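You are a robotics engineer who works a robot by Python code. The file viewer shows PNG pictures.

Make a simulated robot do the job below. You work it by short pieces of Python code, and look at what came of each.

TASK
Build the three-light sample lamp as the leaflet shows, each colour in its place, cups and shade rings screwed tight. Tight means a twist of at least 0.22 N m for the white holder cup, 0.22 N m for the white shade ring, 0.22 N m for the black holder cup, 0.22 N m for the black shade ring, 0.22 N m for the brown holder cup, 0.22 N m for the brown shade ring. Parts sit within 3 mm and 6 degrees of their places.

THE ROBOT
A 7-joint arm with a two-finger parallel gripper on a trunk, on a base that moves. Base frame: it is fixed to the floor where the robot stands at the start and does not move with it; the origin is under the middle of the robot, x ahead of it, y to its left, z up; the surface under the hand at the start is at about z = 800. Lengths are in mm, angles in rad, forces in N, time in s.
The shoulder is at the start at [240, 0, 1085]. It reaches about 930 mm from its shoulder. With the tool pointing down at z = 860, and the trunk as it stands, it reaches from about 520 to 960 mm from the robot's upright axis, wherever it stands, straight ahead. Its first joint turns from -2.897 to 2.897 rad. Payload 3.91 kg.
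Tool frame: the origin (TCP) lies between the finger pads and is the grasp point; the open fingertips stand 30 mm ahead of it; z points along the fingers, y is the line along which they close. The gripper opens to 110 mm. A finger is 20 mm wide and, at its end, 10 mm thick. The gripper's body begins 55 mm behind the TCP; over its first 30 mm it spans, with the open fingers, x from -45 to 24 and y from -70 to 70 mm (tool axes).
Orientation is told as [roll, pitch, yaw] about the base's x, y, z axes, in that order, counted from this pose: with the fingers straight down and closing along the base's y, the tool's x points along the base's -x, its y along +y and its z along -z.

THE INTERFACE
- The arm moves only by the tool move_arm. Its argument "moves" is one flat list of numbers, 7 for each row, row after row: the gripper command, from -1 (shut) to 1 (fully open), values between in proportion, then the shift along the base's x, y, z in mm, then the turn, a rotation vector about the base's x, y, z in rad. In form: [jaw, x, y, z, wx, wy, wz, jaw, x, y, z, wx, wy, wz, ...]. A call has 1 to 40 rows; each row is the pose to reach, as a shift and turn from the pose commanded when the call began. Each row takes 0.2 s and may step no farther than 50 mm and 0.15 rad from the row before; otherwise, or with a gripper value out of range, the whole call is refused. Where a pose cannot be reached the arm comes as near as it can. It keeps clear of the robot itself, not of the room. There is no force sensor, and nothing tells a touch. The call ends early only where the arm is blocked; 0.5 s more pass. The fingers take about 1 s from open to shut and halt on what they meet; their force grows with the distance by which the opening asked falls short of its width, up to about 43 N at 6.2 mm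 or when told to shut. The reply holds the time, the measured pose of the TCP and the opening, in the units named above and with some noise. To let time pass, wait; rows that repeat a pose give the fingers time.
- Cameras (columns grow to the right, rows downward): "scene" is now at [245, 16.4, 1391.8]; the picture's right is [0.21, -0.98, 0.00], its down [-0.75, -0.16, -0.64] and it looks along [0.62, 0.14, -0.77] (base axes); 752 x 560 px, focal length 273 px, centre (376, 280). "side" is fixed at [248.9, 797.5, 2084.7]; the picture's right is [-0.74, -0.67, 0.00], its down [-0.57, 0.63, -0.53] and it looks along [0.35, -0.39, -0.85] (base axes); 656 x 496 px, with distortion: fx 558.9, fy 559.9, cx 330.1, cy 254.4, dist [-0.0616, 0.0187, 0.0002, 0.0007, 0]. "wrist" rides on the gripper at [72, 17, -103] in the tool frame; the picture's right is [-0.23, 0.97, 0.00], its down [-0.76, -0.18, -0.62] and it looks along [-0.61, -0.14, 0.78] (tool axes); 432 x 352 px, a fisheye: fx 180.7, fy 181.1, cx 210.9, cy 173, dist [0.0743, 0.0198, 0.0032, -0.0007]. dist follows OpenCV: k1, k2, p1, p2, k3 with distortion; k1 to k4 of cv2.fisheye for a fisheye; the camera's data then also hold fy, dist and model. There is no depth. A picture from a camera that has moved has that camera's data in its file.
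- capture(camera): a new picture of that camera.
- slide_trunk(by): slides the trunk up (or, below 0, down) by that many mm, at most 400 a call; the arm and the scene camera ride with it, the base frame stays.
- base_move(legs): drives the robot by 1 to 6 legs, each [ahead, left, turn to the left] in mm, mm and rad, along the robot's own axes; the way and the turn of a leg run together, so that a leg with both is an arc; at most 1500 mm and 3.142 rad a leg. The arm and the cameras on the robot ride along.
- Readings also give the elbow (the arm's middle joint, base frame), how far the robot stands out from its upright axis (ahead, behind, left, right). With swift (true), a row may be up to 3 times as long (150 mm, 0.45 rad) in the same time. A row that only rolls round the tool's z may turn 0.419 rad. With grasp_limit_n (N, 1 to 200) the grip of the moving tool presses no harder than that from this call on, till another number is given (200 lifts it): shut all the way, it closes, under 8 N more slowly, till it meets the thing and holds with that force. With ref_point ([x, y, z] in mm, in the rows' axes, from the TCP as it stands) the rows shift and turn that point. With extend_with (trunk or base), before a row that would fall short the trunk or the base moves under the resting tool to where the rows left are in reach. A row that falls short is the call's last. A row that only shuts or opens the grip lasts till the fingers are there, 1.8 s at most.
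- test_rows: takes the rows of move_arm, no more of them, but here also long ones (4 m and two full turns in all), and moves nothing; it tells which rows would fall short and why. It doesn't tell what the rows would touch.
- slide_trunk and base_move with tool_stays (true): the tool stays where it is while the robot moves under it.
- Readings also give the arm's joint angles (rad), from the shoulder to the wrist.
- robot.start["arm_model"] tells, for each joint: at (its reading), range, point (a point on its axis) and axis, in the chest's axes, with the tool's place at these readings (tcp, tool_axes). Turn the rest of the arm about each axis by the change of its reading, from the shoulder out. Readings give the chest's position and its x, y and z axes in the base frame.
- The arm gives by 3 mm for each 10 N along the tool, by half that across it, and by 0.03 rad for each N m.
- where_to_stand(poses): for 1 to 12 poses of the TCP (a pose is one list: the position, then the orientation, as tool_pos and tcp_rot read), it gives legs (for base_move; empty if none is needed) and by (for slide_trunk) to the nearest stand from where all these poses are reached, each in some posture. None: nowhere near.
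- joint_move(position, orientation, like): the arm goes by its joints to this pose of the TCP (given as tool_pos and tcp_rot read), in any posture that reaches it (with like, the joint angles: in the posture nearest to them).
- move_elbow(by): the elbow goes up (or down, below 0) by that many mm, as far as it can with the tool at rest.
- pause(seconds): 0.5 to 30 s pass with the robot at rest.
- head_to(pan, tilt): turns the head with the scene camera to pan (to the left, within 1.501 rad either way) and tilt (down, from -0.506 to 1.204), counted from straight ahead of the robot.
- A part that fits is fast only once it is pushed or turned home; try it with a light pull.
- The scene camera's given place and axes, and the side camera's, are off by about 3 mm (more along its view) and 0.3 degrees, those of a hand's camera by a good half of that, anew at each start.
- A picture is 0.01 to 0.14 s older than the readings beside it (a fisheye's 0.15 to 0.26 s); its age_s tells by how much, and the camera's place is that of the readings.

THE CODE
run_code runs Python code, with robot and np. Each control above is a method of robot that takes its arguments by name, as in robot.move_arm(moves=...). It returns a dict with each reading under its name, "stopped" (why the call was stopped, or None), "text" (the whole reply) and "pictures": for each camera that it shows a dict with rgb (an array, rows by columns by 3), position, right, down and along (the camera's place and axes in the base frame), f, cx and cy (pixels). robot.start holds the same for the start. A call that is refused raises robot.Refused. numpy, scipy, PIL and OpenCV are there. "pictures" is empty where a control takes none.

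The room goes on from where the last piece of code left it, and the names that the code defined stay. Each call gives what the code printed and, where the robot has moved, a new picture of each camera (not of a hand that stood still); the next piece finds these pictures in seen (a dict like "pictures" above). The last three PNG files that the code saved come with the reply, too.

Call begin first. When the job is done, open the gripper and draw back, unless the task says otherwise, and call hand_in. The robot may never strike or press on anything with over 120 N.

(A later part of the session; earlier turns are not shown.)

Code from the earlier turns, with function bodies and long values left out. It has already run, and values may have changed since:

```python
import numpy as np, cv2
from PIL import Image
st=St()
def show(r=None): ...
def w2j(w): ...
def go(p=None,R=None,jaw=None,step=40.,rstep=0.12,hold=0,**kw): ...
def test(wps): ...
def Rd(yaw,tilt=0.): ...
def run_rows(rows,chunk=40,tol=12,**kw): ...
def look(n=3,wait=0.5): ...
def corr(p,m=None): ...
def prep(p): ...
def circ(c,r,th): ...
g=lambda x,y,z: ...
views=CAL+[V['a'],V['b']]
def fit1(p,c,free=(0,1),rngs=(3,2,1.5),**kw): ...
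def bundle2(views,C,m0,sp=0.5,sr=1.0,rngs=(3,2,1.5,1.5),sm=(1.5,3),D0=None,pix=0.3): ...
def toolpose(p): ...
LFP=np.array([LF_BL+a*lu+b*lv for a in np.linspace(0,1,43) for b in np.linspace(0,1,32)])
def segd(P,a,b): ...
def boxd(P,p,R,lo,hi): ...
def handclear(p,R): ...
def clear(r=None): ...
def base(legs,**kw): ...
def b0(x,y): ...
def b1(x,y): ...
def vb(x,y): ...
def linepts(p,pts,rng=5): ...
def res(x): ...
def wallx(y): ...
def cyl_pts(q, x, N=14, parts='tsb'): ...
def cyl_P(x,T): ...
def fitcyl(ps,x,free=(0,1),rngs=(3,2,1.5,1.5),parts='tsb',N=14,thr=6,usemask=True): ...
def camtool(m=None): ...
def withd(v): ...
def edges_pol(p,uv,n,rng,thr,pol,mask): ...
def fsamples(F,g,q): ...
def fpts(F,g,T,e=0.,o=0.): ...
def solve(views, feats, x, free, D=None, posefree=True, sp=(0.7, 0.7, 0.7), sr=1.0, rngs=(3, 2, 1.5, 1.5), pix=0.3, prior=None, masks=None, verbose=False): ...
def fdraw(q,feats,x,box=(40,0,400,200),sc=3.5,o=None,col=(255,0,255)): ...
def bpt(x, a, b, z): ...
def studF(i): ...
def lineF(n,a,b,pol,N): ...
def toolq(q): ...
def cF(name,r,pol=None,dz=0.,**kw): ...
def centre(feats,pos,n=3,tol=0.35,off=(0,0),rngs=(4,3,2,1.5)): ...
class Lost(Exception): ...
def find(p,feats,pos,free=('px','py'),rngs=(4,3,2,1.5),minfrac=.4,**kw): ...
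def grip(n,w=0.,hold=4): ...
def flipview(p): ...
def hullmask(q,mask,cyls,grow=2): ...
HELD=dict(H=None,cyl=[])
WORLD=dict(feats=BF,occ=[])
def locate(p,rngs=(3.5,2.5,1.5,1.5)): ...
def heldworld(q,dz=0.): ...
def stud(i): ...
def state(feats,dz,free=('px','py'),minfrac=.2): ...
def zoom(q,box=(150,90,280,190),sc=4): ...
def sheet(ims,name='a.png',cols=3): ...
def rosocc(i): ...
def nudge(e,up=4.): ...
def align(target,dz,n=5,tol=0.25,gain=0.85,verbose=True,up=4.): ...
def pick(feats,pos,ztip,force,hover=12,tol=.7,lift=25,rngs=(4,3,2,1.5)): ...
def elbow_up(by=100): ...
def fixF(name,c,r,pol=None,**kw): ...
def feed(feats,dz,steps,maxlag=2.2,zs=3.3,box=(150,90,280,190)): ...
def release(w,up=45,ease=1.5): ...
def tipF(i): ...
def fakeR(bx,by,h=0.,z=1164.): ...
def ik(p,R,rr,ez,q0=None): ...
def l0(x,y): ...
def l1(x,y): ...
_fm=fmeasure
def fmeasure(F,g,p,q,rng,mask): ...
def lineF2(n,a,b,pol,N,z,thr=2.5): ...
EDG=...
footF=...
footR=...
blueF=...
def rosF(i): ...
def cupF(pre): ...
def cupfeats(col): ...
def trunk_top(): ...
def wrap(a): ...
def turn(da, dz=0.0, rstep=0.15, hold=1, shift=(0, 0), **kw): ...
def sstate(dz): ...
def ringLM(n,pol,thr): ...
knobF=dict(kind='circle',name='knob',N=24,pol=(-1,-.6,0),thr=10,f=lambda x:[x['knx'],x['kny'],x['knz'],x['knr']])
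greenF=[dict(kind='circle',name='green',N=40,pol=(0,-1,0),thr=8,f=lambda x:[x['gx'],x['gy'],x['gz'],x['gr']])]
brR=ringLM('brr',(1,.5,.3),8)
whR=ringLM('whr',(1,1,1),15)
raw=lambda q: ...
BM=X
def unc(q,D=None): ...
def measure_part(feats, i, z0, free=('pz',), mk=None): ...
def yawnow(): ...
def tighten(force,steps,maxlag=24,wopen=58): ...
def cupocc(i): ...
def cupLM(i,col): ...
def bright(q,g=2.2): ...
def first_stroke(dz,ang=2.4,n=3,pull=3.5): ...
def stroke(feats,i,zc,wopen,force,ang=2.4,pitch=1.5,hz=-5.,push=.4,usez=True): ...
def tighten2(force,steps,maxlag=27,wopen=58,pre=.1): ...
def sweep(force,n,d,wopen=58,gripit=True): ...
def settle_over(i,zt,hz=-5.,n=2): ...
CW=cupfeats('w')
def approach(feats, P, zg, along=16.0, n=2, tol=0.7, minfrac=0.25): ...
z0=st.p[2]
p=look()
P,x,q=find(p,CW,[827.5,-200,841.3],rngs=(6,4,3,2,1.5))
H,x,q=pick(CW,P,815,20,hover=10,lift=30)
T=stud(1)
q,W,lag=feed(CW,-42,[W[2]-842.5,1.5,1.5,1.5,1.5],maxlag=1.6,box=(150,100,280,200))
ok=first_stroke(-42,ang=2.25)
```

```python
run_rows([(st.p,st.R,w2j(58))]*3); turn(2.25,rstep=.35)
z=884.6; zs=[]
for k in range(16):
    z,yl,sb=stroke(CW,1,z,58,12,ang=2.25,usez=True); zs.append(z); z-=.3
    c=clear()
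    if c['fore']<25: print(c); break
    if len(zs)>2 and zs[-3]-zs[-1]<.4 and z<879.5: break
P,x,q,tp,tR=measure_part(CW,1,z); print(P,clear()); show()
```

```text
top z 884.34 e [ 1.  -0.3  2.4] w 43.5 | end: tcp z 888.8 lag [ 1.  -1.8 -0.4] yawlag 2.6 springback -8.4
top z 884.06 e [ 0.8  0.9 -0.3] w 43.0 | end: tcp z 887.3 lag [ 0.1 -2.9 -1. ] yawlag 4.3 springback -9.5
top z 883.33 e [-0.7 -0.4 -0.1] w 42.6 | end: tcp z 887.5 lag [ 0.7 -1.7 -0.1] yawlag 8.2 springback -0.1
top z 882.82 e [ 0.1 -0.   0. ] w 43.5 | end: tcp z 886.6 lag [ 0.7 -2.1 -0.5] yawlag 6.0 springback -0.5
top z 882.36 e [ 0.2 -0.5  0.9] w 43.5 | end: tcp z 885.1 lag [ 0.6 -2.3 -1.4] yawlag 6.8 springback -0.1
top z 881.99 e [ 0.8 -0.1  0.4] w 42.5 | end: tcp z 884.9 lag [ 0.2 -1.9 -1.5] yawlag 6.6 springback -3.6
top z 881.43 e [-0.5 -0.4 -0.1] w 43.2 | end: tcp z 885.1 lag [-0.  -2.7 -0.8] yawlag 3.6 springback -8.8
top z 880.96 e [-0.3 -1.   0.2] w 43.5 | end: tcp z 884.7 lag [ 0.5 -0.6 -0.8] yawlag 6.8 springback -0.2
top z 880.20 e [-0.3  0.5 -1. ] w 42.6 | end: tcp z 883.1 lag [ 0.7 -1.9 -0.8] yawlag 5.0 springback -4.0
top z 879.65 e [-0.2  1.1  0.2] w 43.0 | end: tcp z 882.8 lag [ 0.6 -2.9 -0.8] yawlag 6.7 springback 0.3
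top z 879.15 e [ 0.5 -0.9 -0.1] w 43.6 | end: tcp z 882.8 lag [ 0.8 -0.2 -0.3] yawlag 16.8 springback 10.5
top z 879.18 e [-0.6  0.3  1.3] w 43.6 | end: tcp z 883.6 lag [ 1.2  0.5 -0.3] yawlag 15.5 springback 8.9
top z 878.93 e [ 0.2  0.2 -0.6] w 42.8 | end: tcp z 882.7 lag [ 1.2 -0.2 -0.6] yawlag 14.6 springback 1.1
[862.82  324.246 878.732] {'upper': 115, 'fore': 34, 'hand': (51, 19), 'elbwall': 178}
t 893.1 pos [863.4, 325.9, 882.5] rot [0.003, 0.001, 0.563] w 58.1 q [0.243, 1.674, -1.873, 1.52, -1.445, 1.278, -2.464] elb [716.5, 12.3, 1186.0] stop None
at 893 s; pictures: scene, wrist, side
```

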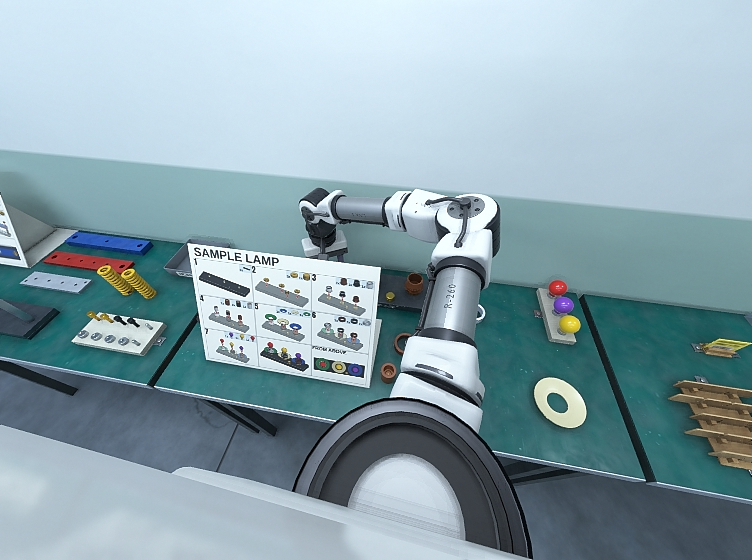

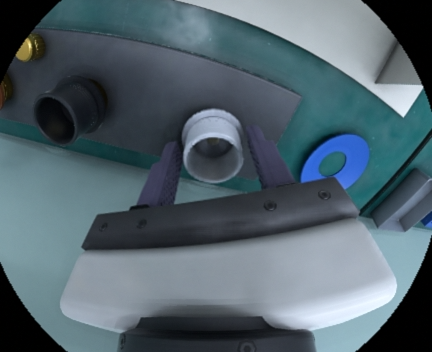

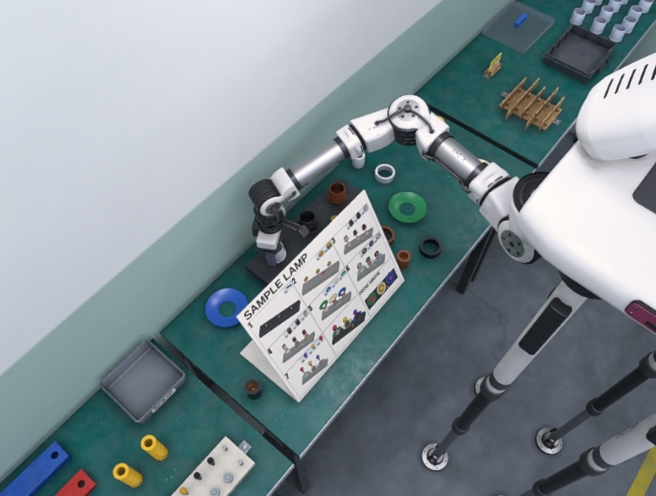

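```python
turn(-.1); a_=sweep(0,8,.05,gripit=False); turn(.4,rstep=.3)
settle_over(1,878.8)
b_=sweep(20,18,.05); print(clear())
HELD['H']=None; go(st.p+[0,0,55],step=15)
WORLD['feats']=[F for F in WORLD['feats'] if F['name'] not in('t1','ros1')]; WORLD['occ']=[cupocc(3),cupocc(2),cupocc(1)]
go([863,323,940],Rd(0),jaw=1.); CU=[look()]
go([864,262,935]); CU.append(look())
go([866,200,935],Rd(-.5)); CU.append(look()); print(clear())
go([868,137,935],Rd(0)); CU.append(look()); print(clear())
go([868,75,935],Rd(0.5)); CU.append(look()); print(clear())
go([868,75,935],Rd(-.7)); CU.append(look()); print(clear())
sheet([v['rgb'][:220] for v in CU])
```

```text
w [58.1 58.1 58.1 58.1 58.1 58.1 58.1 58.1]
lag [13.  9. 16.  9. 13.  8. 15.  9.] mean 11.3
e [-0.216  0.471 -0.043]
w [42.2 42.2 42.2 42.2 42.2 42.2 42.2 42.3 42.4 42.9 43.  43.1 43.3 43.3 43.5 43.4 43.2 42.5]
lag [33. 31. 32. 26. 33. 33. 32. 37. 34. 37. 29. 24. 32. 24. 22. 28. 23. 17.] mean 29.1
{'upper': 120, 'fore': 40, 'hand': (63, 22), 'elbwall': 179}
{'upper': 216, 'fore': 77, 'hand': (53, 18), 'elbwall': 224}
{'upper': 245, 'fore': 90, 'hand': (42, 29), 'elbwall': 252}
{'upper': 268, 'fore': 113, 'hand': (87, 26), 'elbwall': 282}
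{'upper': 270, 'fore': 117, 'hand': (62, 16), 'elbwall': 279}
at 925 s; pictures: scene, wrist, side, a.png
```

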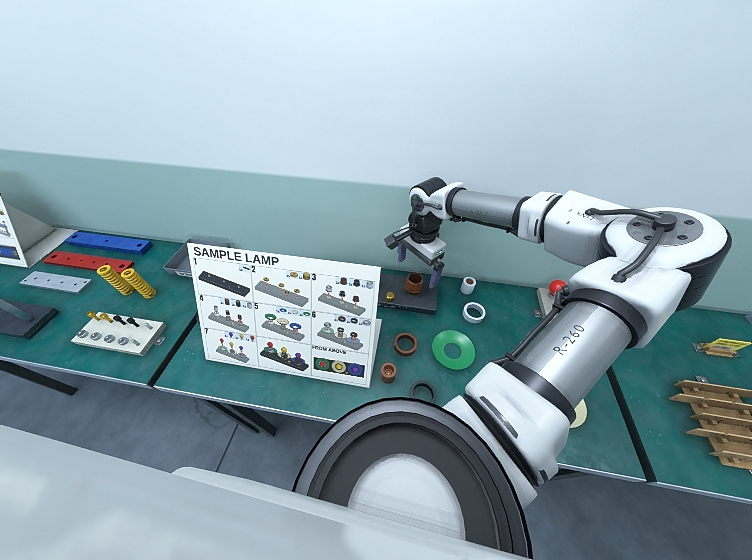

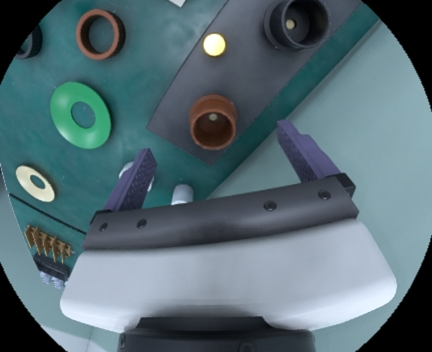

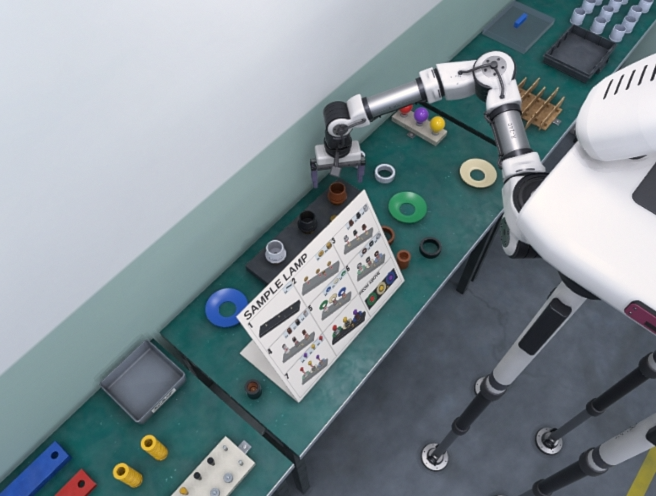

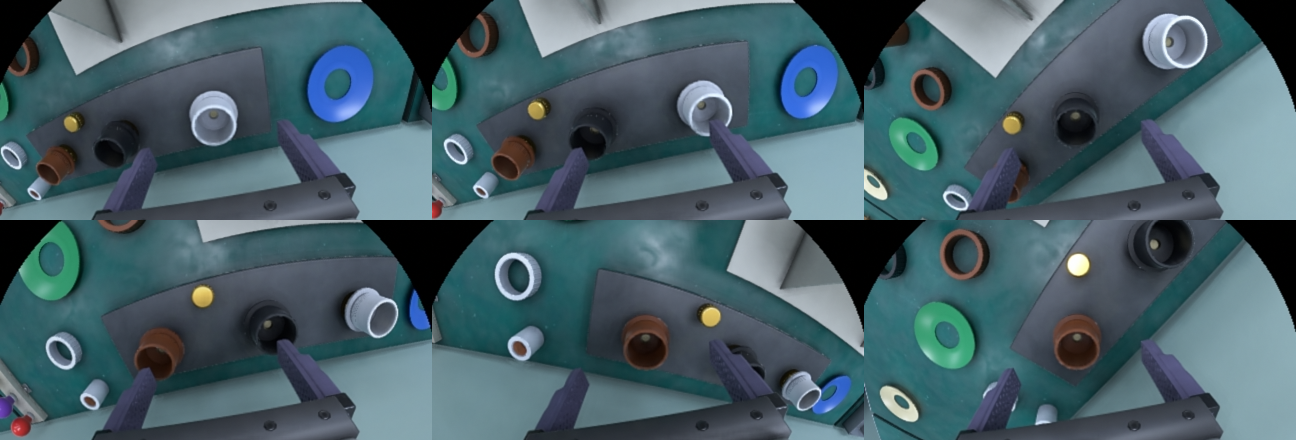

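```python
def cupLM(i,col):
    po={'b':(-1,0,0),'w':-1,'k':(0,1,1)}[col]
    n='c%d'%i
    return [dict(kind='circle',name=n+'i',N=30,pol=1,thr=6,maxr=2,f=lambda x:[x[n+'x'],x[n+'y'],x['cupz'],x['cri'+col]]),
            dict(kind='circle',name=n+'o',N=16,arc=(1.9,4.38),pol=po,thr=6,maxr=2,f=lambda x:[x[n+'x'],x[n+'y'],x['cupz'],x['cro'+col]])]
CL={1:cupLM(1,'w'),2:cupLM(2,'k'),3:cupLM(3,'b')}
X=dict(BM,cupz=878.5,criw=18.6,crik=18.6,crib=18.6,crow=22.,crok=21.3,crob=21.8)
for i in(1,2,3): X['c%dx'%i],X['c%dy'%i]=stud(i)[:2]
QU=[dict(locate(p),_c=True) for p in CU]
fr=['cupz','criw','crik','crib','crow','crok','crob']+['c%d%s'%(i,a) for i in(1,2,3) for a in'xy']
X,_,_=solve(QU,CL[1]+CL[2]+CL[3],X,fr,posefree=False,rngs=(2,1.5,1.5))
print({k:round(float(X[k]),2) for k in fr},solve.info,[stud(i) for i in(1,2,3)])
BM=X
pb=np.array([612.5,100.3,861.])
for yaw in(0,.4,.8,1.2,1.57,2.0,2.4,-.8,-1.57,3.14): print(yaw,handclear(pb,Rd(yaw)),handclear(pb+[0,0,50],Rd(yaw)))
```

```text
{'cupz': 879.58, 'criw': 18.68, 'crik': 19.01, 'crib': 18.67, 'crow': 21.88, 'crok': 19.26, 'crob': 22.02, 'c1x': 862.65, 'c1y': 324.65, 'c2x': 866.47, 'c2y': 199.92, 'c3x': 869.64, 'c3y': 75.06} {'c1i': (134, 0.26), 'c1o': (67, 0.14), 'c2i': (122, 0.3), 'c2o': (57, 0.3), 'c3i': (149, 0.21), 'c3o': (65, 0.17)} [array([862.82 , 324.246, 842.242]), array([866.492, 199.445, 842.242]), array([870.164,  74.644, 842.242])]
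0 (0, 288) (0, 288)
0.4 (0, 287) (11, 287)
0.8 (2, 273) (21, 273)
1.2 (3, 272) (15, 272)
1.57 (0, 282) (0, 282)
2.0 (0, 279) (0, 279)
2.4 (0, 278) (0, 278)
-0.8 (0, 271) (0, 271)
-1.57 (0, 283) (18, 283)
3.14 (0, 254) (0, 254)
at 925 s; pictures: none, as the robot has not moved
```

```python
def grasp_tcp(P,zg,R,along=20.): return np.array([P[0],P[1],zg])-along*R[:,2]
for bx,by in[(124,69),(40,-60)]:
  for yaw in(0.3,.6,.9,1.2):
    o=[]
    for tl in(.2,.3,.4):
        R=Rd(yaw,tl); p=grasp_tcp([612.5,100.3],829,R)
        q_,P_,err=ik(p,R,fakeR(bx,by),1200,[1.,1.8,-2,2.3,-1.7,1.1,-2.5])
        o.append((tl,handclear(p,R)[0],handclear(p-45*R[:,2],R)[0],round(segd(LFP,P_[3],P_[5])-58),round(err),np.round(q_[[3,6]],2)))
    print(bx,by,yaw,o)
```

```text
124 69 0.3 [(0.2, 0, 5, 47, 28, array([ 2.57, -1.87])), (0.3, 0, 8, 51, 42, array([ 2.57, -1.85])), (0.4, 0, 12, 58, 54, array([ 2.57, -1.81]))]
124 69 0.6 [(0.2, 0, 17, 56, 25, array([ 2.57, -2.24])), (0.3, 0, 20, 68, 36, array([ 2.57, -2.27])), (0.4, 0, 22, 85, 44, array([ 2.57, -2.29]))]
124 69 0.9 [(0.2, 3, 26, 63, 18, array([ 2.57, -2.61])), (0.3, 3, 30, 80, 25, array([ 2.57, -2.67])), (0.4, 4, 33, 99, 29, array([ 2.57, -2.73]))]
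124 69 1.2 [(0.2, 16, 35, 68, 10, array([ 2.57, -2.96])), (0.3, 16, 39, 85, 12, array([ 2.57, -3.  ])), (0.4, 16, 42, 104, 12, array([ 2.57, -3.  ]))]
40 -60 0.3 [(0.2, 0, 5, 80, 0, array([ 2.35, -1.61])), (0.3, 0, 8, 97, 0, array([ 2.4, -1.5])), (0.4, 0, 12, 112, 0, array([ 2.45, -1.39]))]
40 -60 0.6 [(0.2, 0, 17, 82, 0, array([ 2.35, -1.95])), (0.3, 0, 20, 99, 0, array([ 2.4 , -1.86])), (0.4, 0, 22, 115, 0, array([ 2.45, -1.75]))]
40 -60 0.9 [(0.2, 3, 26, 80, 0, array([ 2.33, -2.31])), (0.3, 3, 30, 98, 0, array([ 2.38, -2.25])), (0.4, 4, 33, 114, 0, array([ 2.43, -2.17]))]
40 -60 1.2 [(0.2, 16, 35, 77, 0, array([ 2.31, -2.69])), (0.3, 16, 39, 94, 0, array([ 2.35, -2.67])), (0.4, 16, 42, 110, 0, array([ 2.37, -2.64]))]
at 925 s; pictures: none, as the robot has not moved
```

```python
go([860,60,945],Rd(0),jaw=w2j(52))
base([[0,-130,0],[-85,0,0]])
Rt=Rd(1.33,.25)
go([680,-30,930],Rd(.6)); go([612,30,930],Rt); show(); print(clear())
pg=grasp_tcp([612.5,100.3],829,Rt)
go(pg-55*Rt[:,2]+[0,-8,0],hold=1); print(clear()); show()
p=look(); IV=[p]
def insfeats(col):
    pi={'b':(1,.7,.5),'w':1,'k':(-1,.3,.6)}[col]; po={'b':(-1,-.2,0),'w':-1,'k':(0,1,1)}[col]
    return [cF('ii',11.2,pi,N=30,maxr=2.5,thr=5),cF('io',17.9,po,N=30,arc=(1.5,4.78),maxr=3,thr=5)]
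IB=insfeats('b')
P,x,q=find(p,IB,[612.5,100.3,839.8]); print(P,solve.info)
sheet([fdraw(q,IB,x,(150,70,280,190),6)])
```

```text
base [35.9, -62.0, -0.004] None
clock: 933.3
tool_pos: [625.1, 20.6, 931.7]
tcp_rot: [0.006, -0.207, 1.191]
width: 52.3
joint angles: [1.011, 1.829, -1.773, 2.367, -1.553, 1.04, -3.002]
elbow: [492.9, -343.9, 1246.4]
out of reach, approached as far as the arm can: row 6 (row 6: joint 7 at its end (1 is at the shoulder); short by 4.0 mm and 0.035 rad)
joints allow a turn about the tool's z of: [5.934, 0.0]
trunk travel left (down, up): [-675.0, 7.0]
robot x, y, heading: [35.9, -62.0, -0.004]
stands out: [644.0, 340.0, 340.0, 351.0]
chest position: [177.0, -63.9, 1160.9]
chest axes: [[1.0, -0.0022, 0.0001], [0.0022, 1.0, -0.0001], [-0.0001, 0.0001, 1.0]]
head pan, tilt: [0.216, 0.876]
Traceback (most recent call last):
  File "code84", line 5, in <module>
    go([680,-30,930],Rd(.6)); go([612,30,930],Rt); show(); print(clear())
                              ~~^^^^^^^^^^^^^^^^^
  File "code4", line 29, in go
    return run_rows(rows,**kw)
  File "code8", line 11, in run_rows
    print(r['text']); sync(r); raise Short(str(r['stopped'])+' ep %.1f er %.3f'%(ep,er))
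                               ^^^^^^^^^^^^^^^^^^^^^^^^^^^^^^^^^^^^^^^^^^^^^^^^^^^^^^^^^
Short: None ep 16.2 er 0.144
at 933 s; pictures: scene, wrist, side
```

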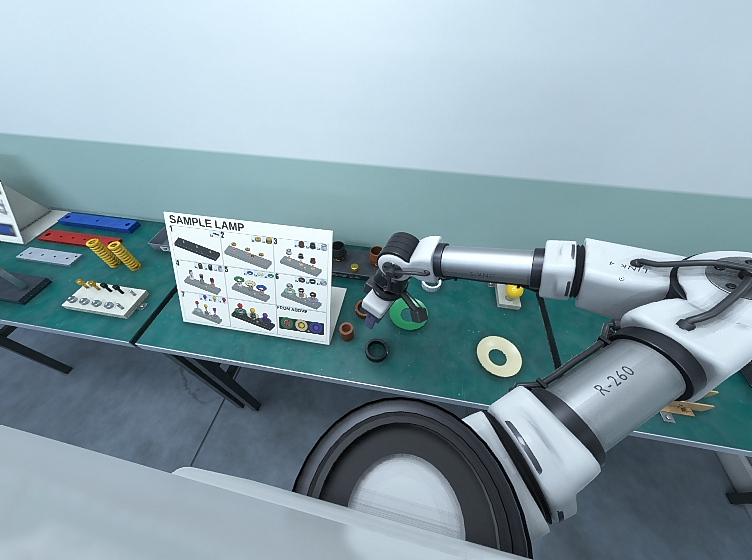

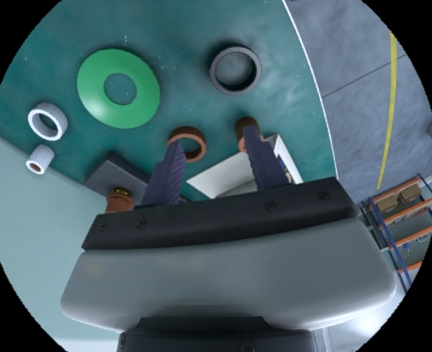

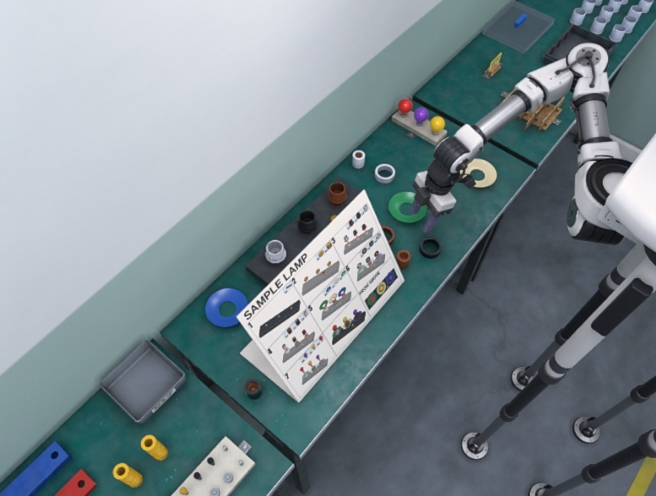

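```python
Rt=Rd(1.27,.25); pg=grasp_tcp([612.5,100.3],829,Rt)
print(test([(np.array([612,60,910]),Rd(1.12,.25),0),(pg-55*Rt[:,2]+[0,-4,0],Rt,0),(pg,Rt,0)]), handclear(pg,Rt))
go([612,60,910],Rd(1.12,.25)); show()
go(pg-55*Rt[:,2]+[0,-4,0],Rt,hold=1); print(clear()); show()
p=look(); IV=[p]
def insfeats(col):
    pi={'b':(1,.7,.5),'w':1,'k':(-1,.3,.6)}[col]; po={'b':(-1,-.2,0),'w':-1,'k':(0,1,1)}[col]
    return [cF('ii',11.2,pi,N=30,maxr=2.5,thr=5),cF('io',17.9,po,N=30,arc=(1.5,4.78),maxr=3,thr=5)]
IB=insfeats('b')
P,x,q=find(p,IB,[612.5,100.3,839.8]); print(P,solve.info)
sheet([fdraw(q,IB,x,(150,70,280,190),6)])
```

```text
every row is in reach (19, 279)
t 934.2 pos [610.8, 58.3, 910.1] rot [0.007, -0.247, 1.121] w 52.3 q [0.906, 1.784, -1.834, 2.4, -1.709, 1.005, -2.752] elb [522.3, -321.6, 1227.6] stop None
{'upper': 406, 'fore': 119, 'hand': (47, 284), 'elbwall': 374}
t 934.9 pos [607.0, 77.2, 899.6] rot [0.0, -0.251, 1.271] w 52.3 q [0.848, 1.766, -1.855, 2.377, -1.71, 0.99, -2.871] elb [538.1, -310.3, 1219.4] stop None
[612.717 102.697 839.8  ] {'ii': (30, 0.54), 'io': (17, 0.3)}
at 935 s; pictures: scene, wrist, side, a.png
```

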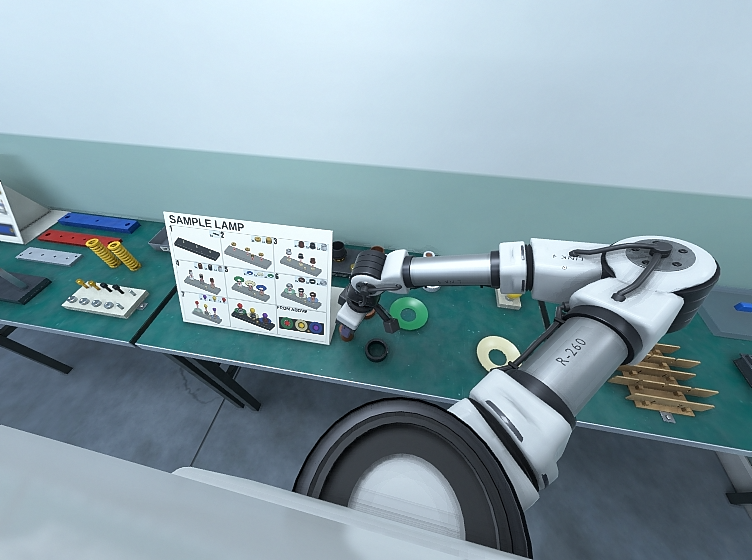

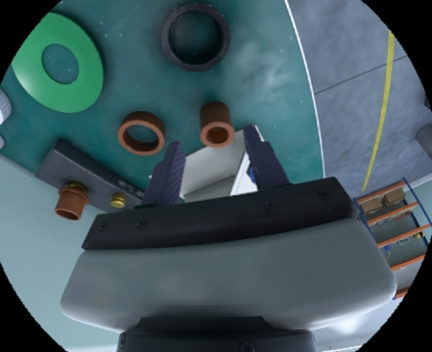

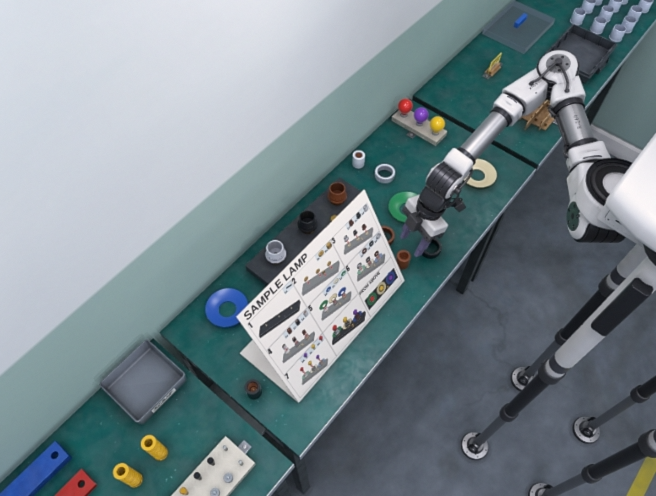

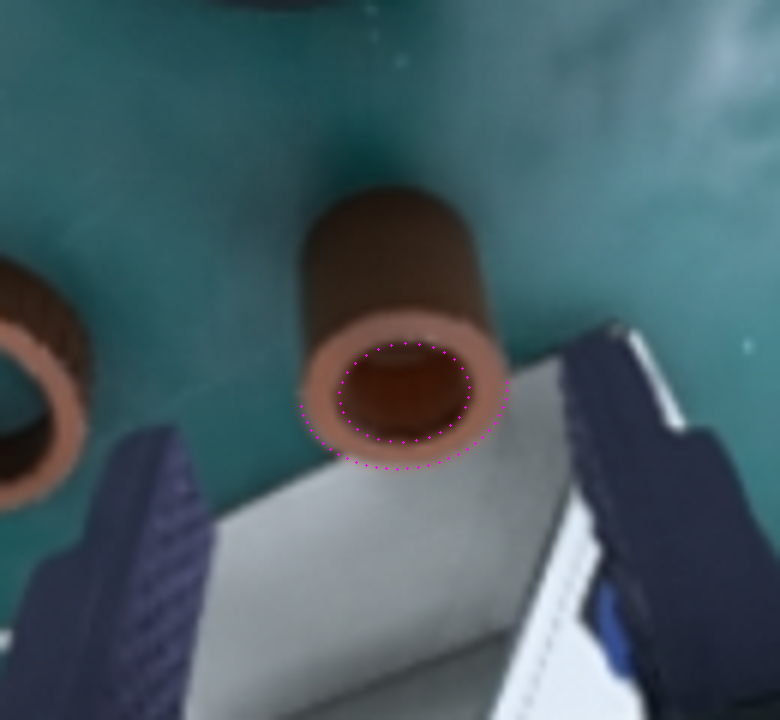

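```python
IB=[cF('ii',11.8,(1,.7,.5),N=30,maxr=3,thr=5),cF('io',17.9,(-1,-.3,0),N=24,arc=(-1.4,1.4),maxr=3,thr=5)]
P=np.array([612.5,101.3,841.])
P,x,q=approach(IB,P,850,along=20,n=1); print(clear()); P,x,q=approach(IB,P,829,along=20,n=1); print(clear())
grip(20); show(); z0=st.p[2]
go(st.p+[0,-8,25],step=10); go([612,40,z0+45],Rd(1.1,.25)); go([630,-135,z0+45],Rd(.3,.25)); 
go([630,-135,z0+6],step=15); go([630,-135,z0-.8],step=3,hold=2); show()
run_rows([(st.p,st.R,w2j(56))]*3); c=st.p+20*st.R[:,2]; go(st.p-45*st.R[:,2],step=15)
go([c[0],c[1],895],Rd(0)); IV=[look()]
go([c[0]+45,c[1],895],Rd(0)); IV.append(look())
go([c[0],c[1],885],Rd(-1.5)); IV.append(look())
go([c[0],c[1],885],Rd(-3.)); IV.append(look())
go([c[0],c[1],885],Rd(-1.5));go([c[0],c[1],885],Rd(0)); IV.append(look())
print(c); sheet([zoom(v,(160,50,270,180),3.9) for v in IV[:3]])
```

```text
part [612.217 101.886 841.   ] e [  3.857  21.105 -30.554] {'ii': (30, 0.14), 'io': (24, 0.17)}
part [610.928 102.764 841.   ] e [ 0.114 -0.487  0.604] {'ii': (30, 0.18), 'io': (24, 0.37)}
{'upper': 391, 'fore': 92, 'hand': (20, 280), 'elbwall': 350}
part [610.908 102.891 841.   ] e [  0.086  -0.36  -20.499] {'ii': (30, 0.22), 'io': (24, 0.27)}
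part [611.033 100.463 841.   ] e [ 0.2   -1.72  -1.074] {'ii': (30, 0.3), 'io': (21, 0.31)}
{'upper': 386, 'fore': 84, 'hand': (17, 280), 'elbwall': 347}
t 941.7 pos [610.5, 99.1, 851.6] rot [0.0, -0.251, 1.271] w 35.0 q [0.744, 1.681, -1.972, 2.309, -1.857, 0.962, -2.791] elb [565.7, -283.4, 1184.8] stop None
t 947.5 pos [631.4, -136.1, 851.0] rot [0.002, -0.252, 0.303] w 35.0 q [1.365, 1.733, -2.026, 2.368, -1.988, 0.953, -2.332] elb [379.6, -408.5, 1206.1] stop None
[ 634.727 -133.538  830.437]
at 966 s; pictures: scene, wrist, side, a.png
```

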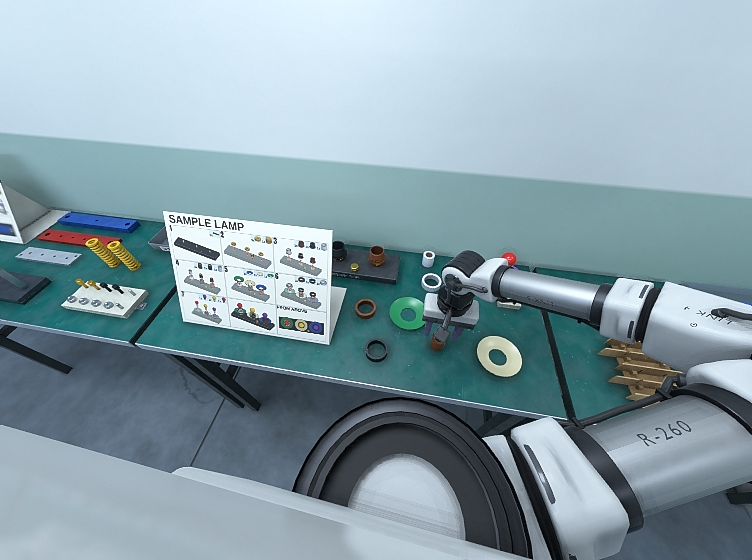

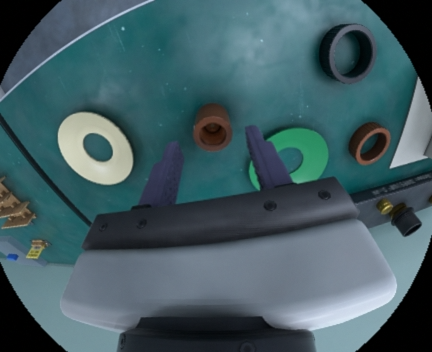

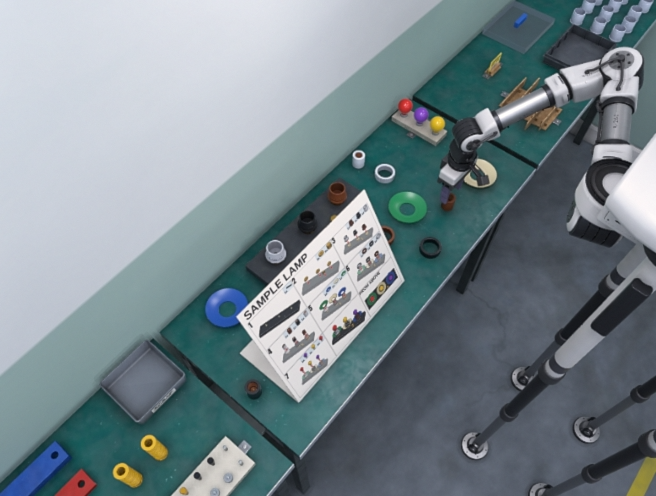

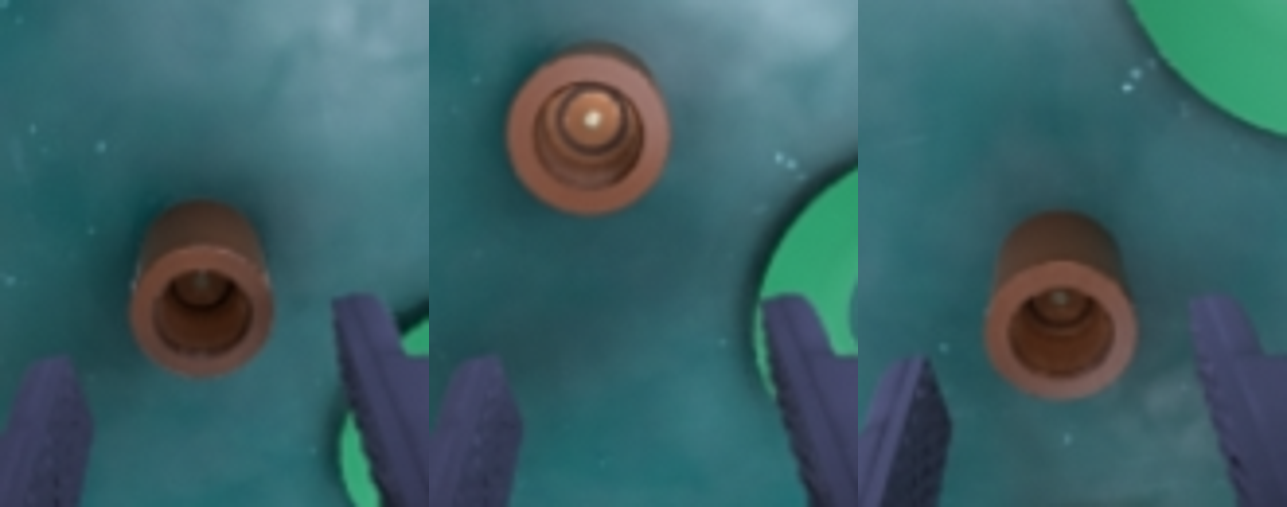

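```python
FI=[dict(kind='circle',name='ii',N=30,pol=(1,.7,.5),thr=5,maxr=3,f=lambda x:[x['px'],x['py'],x['zt'],x['ri']]),
    dict(kind='circle',name='io',N=30,arc=(1.5,4.78),pol=(-1,.2,.3),thr=5,f=lambda x:[x['px'],x['py'],x['zt'],x['ro']]),
    dict(kind='circle',name='in',N=20,arc=(-1.3,1.3),pol=(-1,-.6,-.5),thr=3,maxr=2,f=lambda x:[x['px'],x['py'],x['zt'],x['ro2']]),
    dict(kind='cyl',name='ib',N=16,parts='b',pol=(-1,.5,.7),thr=4,f=lambda x:[x['px'],x['py'],x['zt'],x['ro'],x['z0']]),
    dict(kind='circle',name='cream',N=40,pol=-1,thr=15,f=lambda x:[x['cx'],x['cy'],x['cz'],x['cr']]),
    dict(kind='circle',name='green',N=40,pol=(0,-1,0),thr=8,f=lambda x:[x['gx'],x['gy'],x['cz'],x['gr']])]
xi=dict(px=635.,py=-133.5,zt=841.,ri=11.8,ro=18.,ro2=17.8,z0=799.5,cx=633.,cy=-288.5,cz=811.,cr=54.,gx=712.,gy=-49.5,gr=54.)
xi,Di,Qi=solve(IV+[views[i] for i in ()],FI,xi,list(xi),rngs=(4,3,2,1.5,1.5))
print({k:round(float(v),2) for k,v in xi.items()},solve.info,solve.sd[:14]); 
sheet([fdraw(q,FI,xi,(160,50,270,180),3.9) for q in Qi[:3]])
```

```text
{'px': 634.12, 'py': -135.23, 'zt': 840.89, 'ri': 12.18, 'ro': 17.71, 'ro2': 17.97, 'z0': 801.03, 'cx': 632.7, 'cy': -288.97, 'cz': 812.36, 'cr': 54.05, 'gx': 711.58, 'gy': -50.52, 'gr': 53.86} {'ii': (150, 0.19), 'io': (150, 0.11), 'in': (95, 0.34), 'ib': (80, 0.09), 'cream': (160, 0.17), 'green': (107, 0.11)} [0.336 0.343 0.853 0.07  0.098 0.103 1.087 0.349 0.988 1.    0.287 0.597 0.465 0.285]
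at 966 s; pictures: a.png
```

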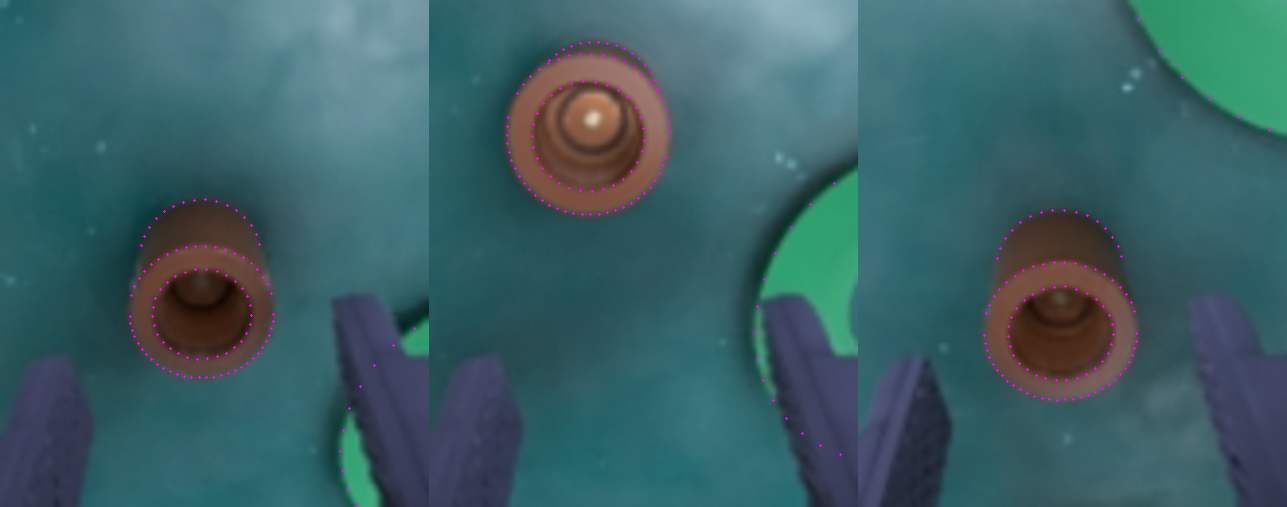

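```python
def insfeats(col):
    pi={'b':(1,.7,.5),'w':1,'k':None}[col]; po={'b':(-1,.2,.3),'w':-1,'k':(-1,1,.6)}[col]; pb={'b':(-1,.5,.7),'w':-1,'k':(0,1,1)}[col]
    return [cF('ii',12.2,pi,N=30,maxr=2.5,thr=5),cF('io',17.8,po,N=24,arc=(1.7,4.58),maxr=3,thr=4),
            dict(kind='circle',name='ib',N=16,arc=(-1.1,1.1),pol=pb,thr=4,f=lambda x:[x['px']+x.get('tx',0),x['py'],x['pz']-40,17.8])]
IB=insfeats('b')
H,x,q=pick(IB,[634.1,-135.2,840.1],831,25,hover=10,lift=30)
def inhand(feats,H,free=('px','py','tx'),p=None):
    p=p or look(4); qq=flipview(p)
    x,_,_=solve([qq],feats,dict(px=H[0],py=H[1],pz=H[2],tx=0.,dr=0.),list(free),posefree=False,rngs=(3,2,1.5,1.5))
    print({k:round(float(v),2) for k,v in x.items()},solve.info); return x,qq
x,qq=inhand(IB,H); x2,_=inhand(IB,H,('px','py','pz'))
sheet([fdraw(qq,IB,x,(150,90,280,200),6)])
```

```text
part [ 633.778 -134.609  840.1  ] tip [ 634.321 -136.653  849.709] err [-0.543  2.045 -9.609] {'ii': (30, 0.24), 'io': (24, 0.21), 'ib': (16, 0.12)}
part [ 635.14 -135.87  840.1 ] tip [ 635.004 -135.955  850.155] err [  0.135   0.085 -10.055] {'ii': (30, 0.27), 'io': (24, 0.2), 'ib': (16, 0.15)}
before grip [  0.029   0.061 -21.027] tip 831.1259681918291 832.1
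t 971.2 pos [636.4, -135.3, 862.1] rot [0.004, -0.003, 0.003] w 34.2 q [1.211, 1.819, -1.99, 2.241, -1.63, 1.086, -2.154] elb [428.6, -380.6, 1234.1] stop None
('px', 'py', 'pz') [ -0.221   0.152 -20.758] {'ii': (24, 0.27), 'io': (14, 0.17), 'ib': (16, 0.05)}
('px', 'py') [ -0.072   0.14  -21.027] {'ii': (24, 0.26), 'io': (14, 0.16), 'ib': (16, 0.1)}
{'px': 0.09, 'py': 0.11, 'pz': -21.03, 'tx': -0.32, 'dr': 0.0} {'ii': (24, 0.21), 'io': (14, 0.13), 'ib': (16, 0.06)}
{'px': -0.25, 'py': 0.18, 'pz': -20.66, 'tx': 0.0, 'dr': 0.0} {'ii': (24, 0.27), 'io': (14, 0.15), 'ib': (16, 0.08)}
at 974 s; pictures: scene, wrist, side, a.png
```

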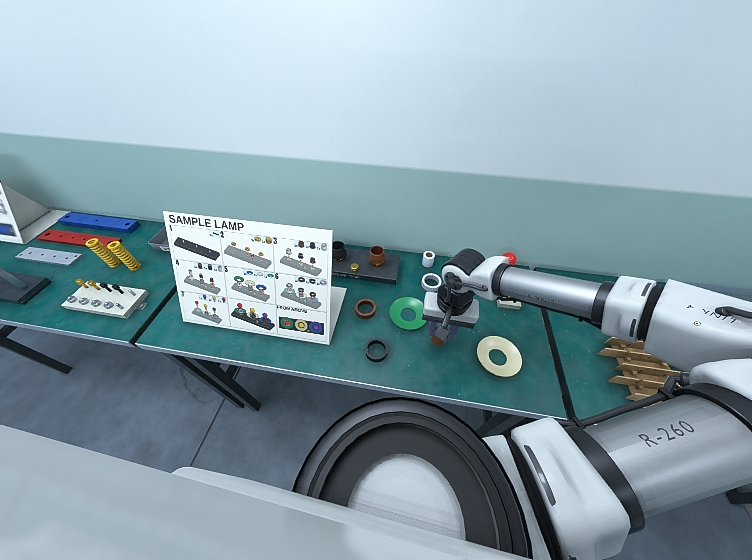

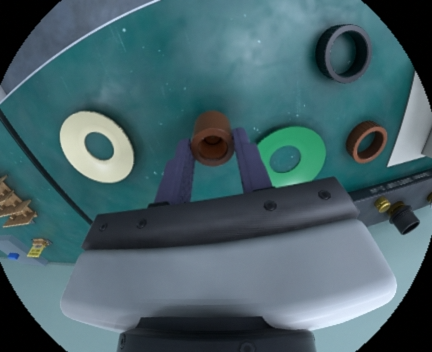

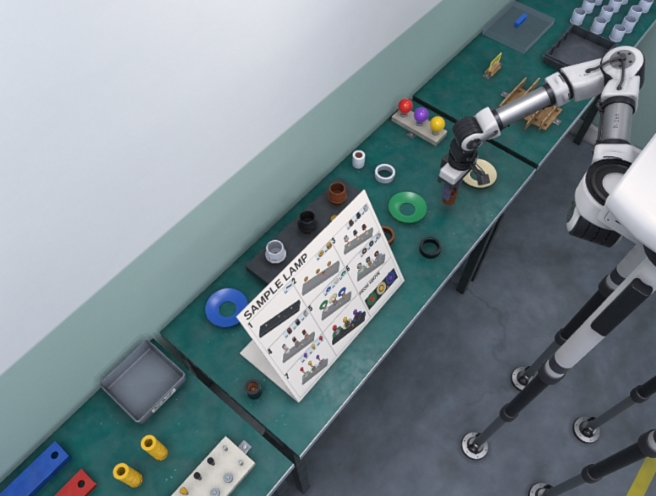

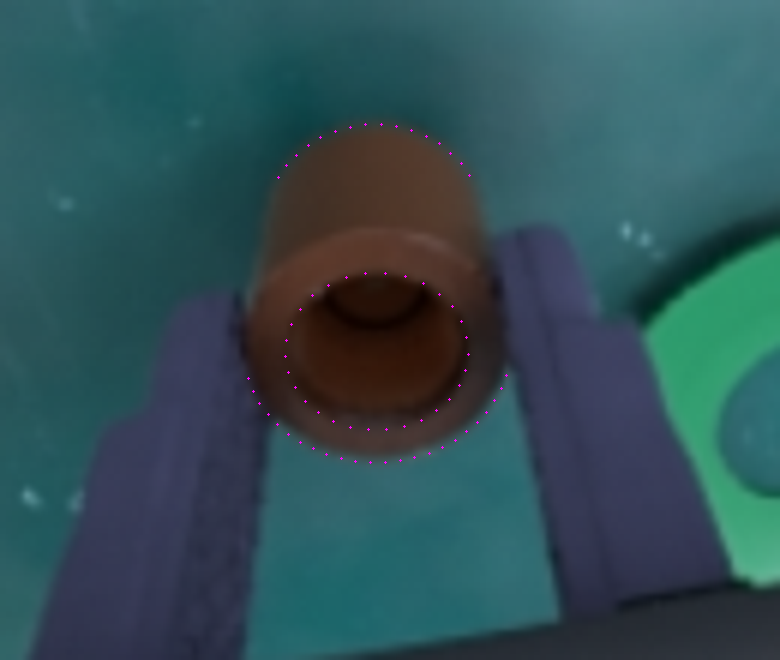

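```python
def fmeasure(F,g,p,q,rng,mask):
    if 'stages' in F and p.get('stage',99) not in F['stages']: return [],[],[]
    if isinstance(mask,tuple): mask=mask[1] if F.get('noocc') else mask[0]
    return _fm(F,g,p,q,rng,mask)
def locate(p,rngs=(3.5,2.5,1.5,1.5)):
    prep(p); m=p['mask']
    if HELD['H'] is not None:
        H=HELD['H']; m=hullmask(flipview(p),m,[(H[0],H[1],H[2]+a,H[2]+b,r0,r1) for a,b,r0,r1 in HELD['cyl']])
    q0=corr(p); mo=hullmask(q0,m,WORLD['occ'],3)
    x,D,q=solve([p],WORLD['feats'],BM,[],rngs=rngs,masks=[(mo,m)],sp=(.9,.9,.9)); locate.D=D[0]; locate.sd=solve.sd
    return q[0]
for i in CL:
    for F in CL[i]: F['noocc']=True
BASEF=[footF,footR,knobF]+EDG
WORLD['feats']=BASEF+blueF+brR+whR+greenF+CL[1]+CL[2][:1]+CL[3]
def axis(i): return np.r_[(stud(i)[:2]+np.array([BM['c%dx'%i],BM['c%dy'%i]]))/2,879.]
HELD.update(H=np.array([-.1,.2,-21.]),cyl=[(0,-40,18,18)])
go([636,-135,965]); base([[88,0,0],[0,130,0]]); go([865,60,965],Rd(0)); trunk_top(); elbow_up(60); print(clear())
T=axis(3); go([T[0]+1,T[1],879+61+4.5],Rd(0),step=15,hold=1); print(clear())
q,W,e=align(T,-40,n=4,tol=.35)
Image.fromarray(fdraw(q,WORLD['feats'],BM,(0,0,432,220),3)).save('b.png')
q,W,lag=feed(IB,-40,[W[2]-877.5,2,3,6,8],maxlag=1.8,box=(150,90,280,190))
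```

```text
base [127.2, 68.1, -0.004] None
elbow [611.1, -158.9, 1301.5] None
{'upper': 281, 'fore': 133, 'hand': (61, 36), 'elbwall': 295}
{'upper': 270, 'fore': 119, 'hand': (52, 32), 'elbwall': 282}
 held [870.185  76.178 883.094] err [-0.283 -1.326] rpy [3.5 0.3 0.4] sd [0.18  0.175 0.098] {'foot': (12, 0.38), 'knob': (24, 0.23), 'front': (47, 0.19), 'back': (28, 0.26), 'right': (17, 0.39), 'whr': (30, 0.18), 'whri': (30, 0.14), 'green': (20, 0.16), 'c1i': (10, 0.17), 'c2i': (30, 0.18)}
 held [870.047  74.863 882.705] err [-0.145 -0.011] rpy [4.5 0.5 0.8] sd [0.179 0.173 0.093] 
held [870.034  74.967 882.858] lag [-0.494  0.78  -0.643] dH [ 0.029 -0.047  0.   ] rpy [4.3 0.5 0.8] w 34.2
held [870.     74.897 877.707] lag [-0.551  0.751 -0.589] dH [ 0.041 -0.07   0.   ] rpy [3.6 0.2 0.5] w 34.2
held [870.004  74.779 875.645] lag [-0.523  0.571 -0.652] dH [0.016 0.003 0.   ] rpy [4.6 0.6 0.6] w 34.2
held [870.405  75.128 872.491] lag [ 0.021  0.983 -0.806] dH [-0.015  0.048  0.   ] rpy [3.6 2.9 0.7] w 34.2
held [870.188  75.513 866.551] lag [-0.363  1.38  -0.745] dH [-0.008 -0.062  0.   ] rpy [3.4 0.2 0.2] w 34.2
held [870.348  75.384 858.316] lag [-0.073  1.338 -0.98 ] dH [ 0.005 -0.066  0.   ] rpy [2.  2.3 0.5] w 34.2
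at 989 s; pictures: scene, wrist, side, b.png, a.png
```

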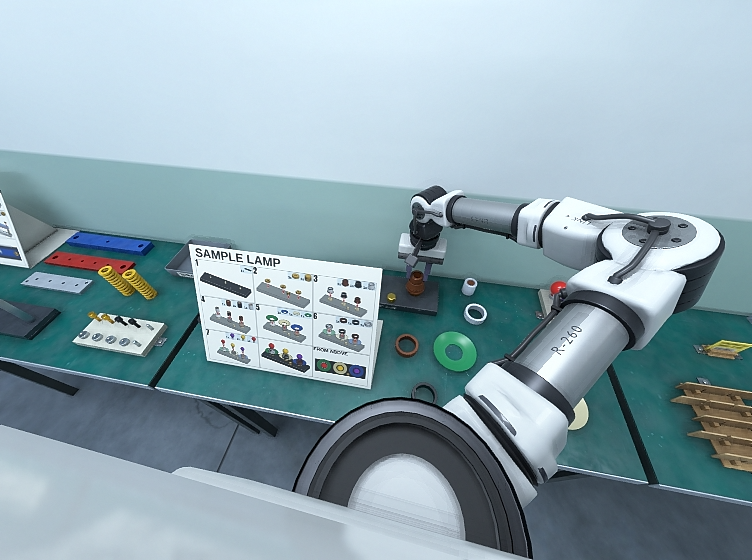

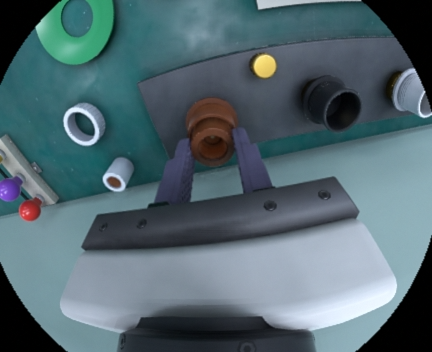

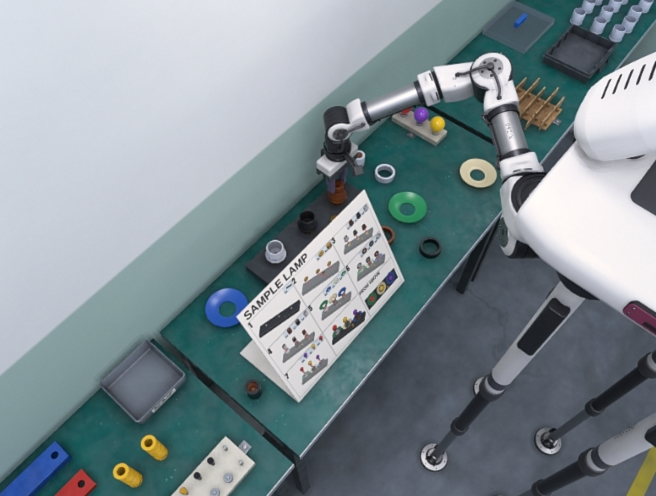

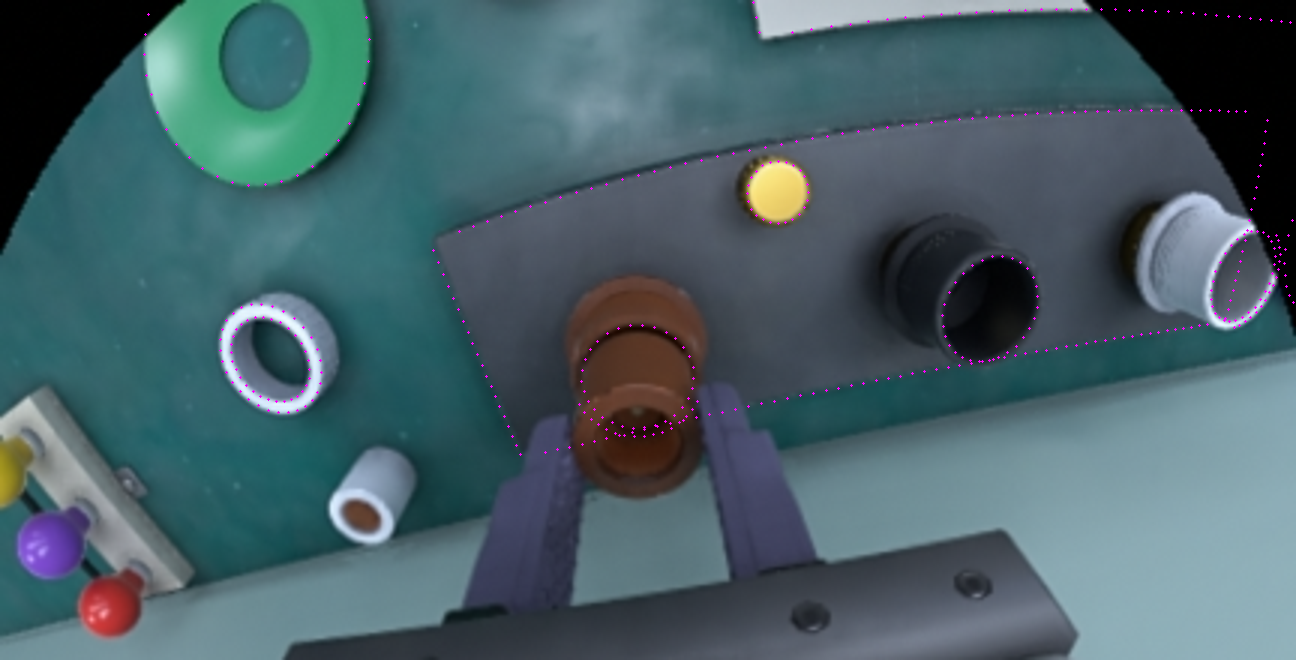

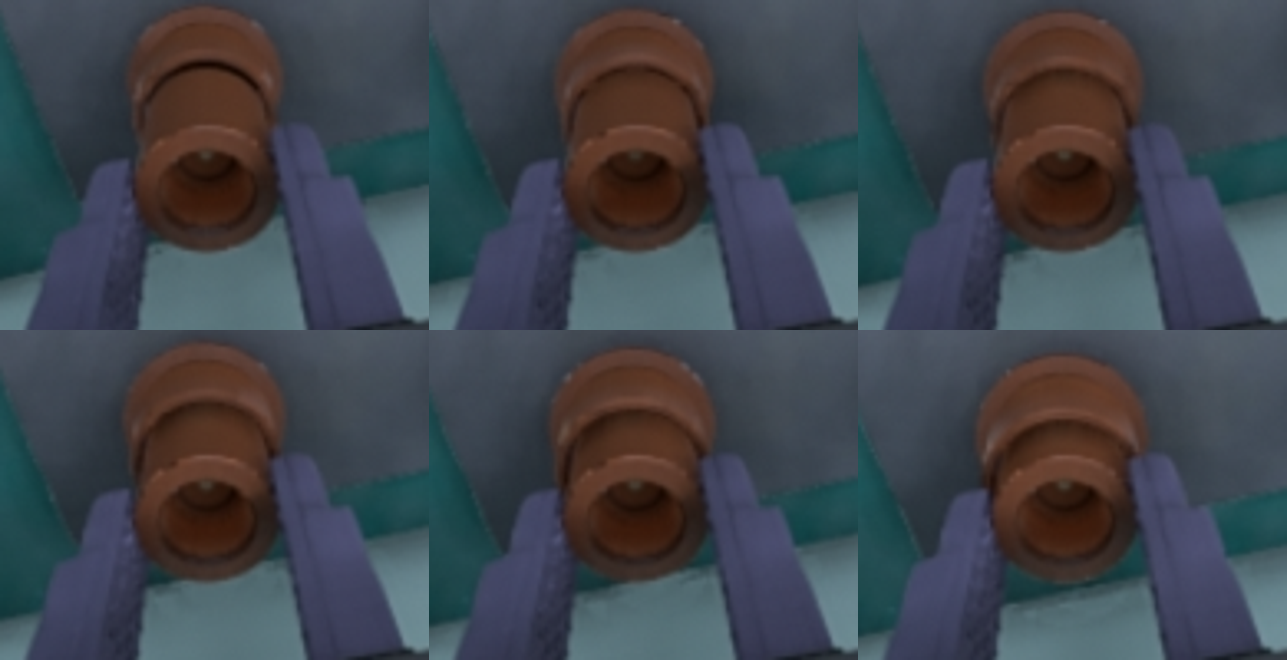

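```python
show(); print(st.p,HELD)
q,W,lag=feed(IB[:2],-40,[4,3,1.8],maxlag=1.8,box=(150,90,280,190))
```

```text
t 988.8 pos [870.3, 75.0, 918.5] rot [0.001, 0.003, 0.002] w 34.2 q [0.81, 1.845, -1.904, 1.778, -1.351, 1.197, -2.267] elb [630.0, -163.4, 1247.7] stop None
[870.661  73.725 920.295] {'H': array([ -0.1,   0.2, -21. ]), 'cyl': [(0, -40, 18, 18)]}
held [870.33   75.346 858.293] lag [-0.086  1.281 -1.004] dH [ 0.002 -0.046  0.   ] rpy [2.3 2.4 0.3] w 34.2
held [870.372  74.9   854.598] lag [-0.134  0.758 -0.699] dH [ 0.021 -0.069  0.   ] rpy [3.6 0.9 0.2] w 34.2
held [870.343  74.902 851.521] lag [-0.193  0.753 -0.776] dH [0.049 0.003 0.   ] rpy [3.7 0.4 0.2] w 34.2
held [870.307  74.776 850.976] lag [-0.227  0.706  0.48 ] dH [ 0.031 -0.028  0.   ] rpy [2.4 0.4 0.1] w 34.2
at 993 s; pictures: scene, wrist, side, a.png
```

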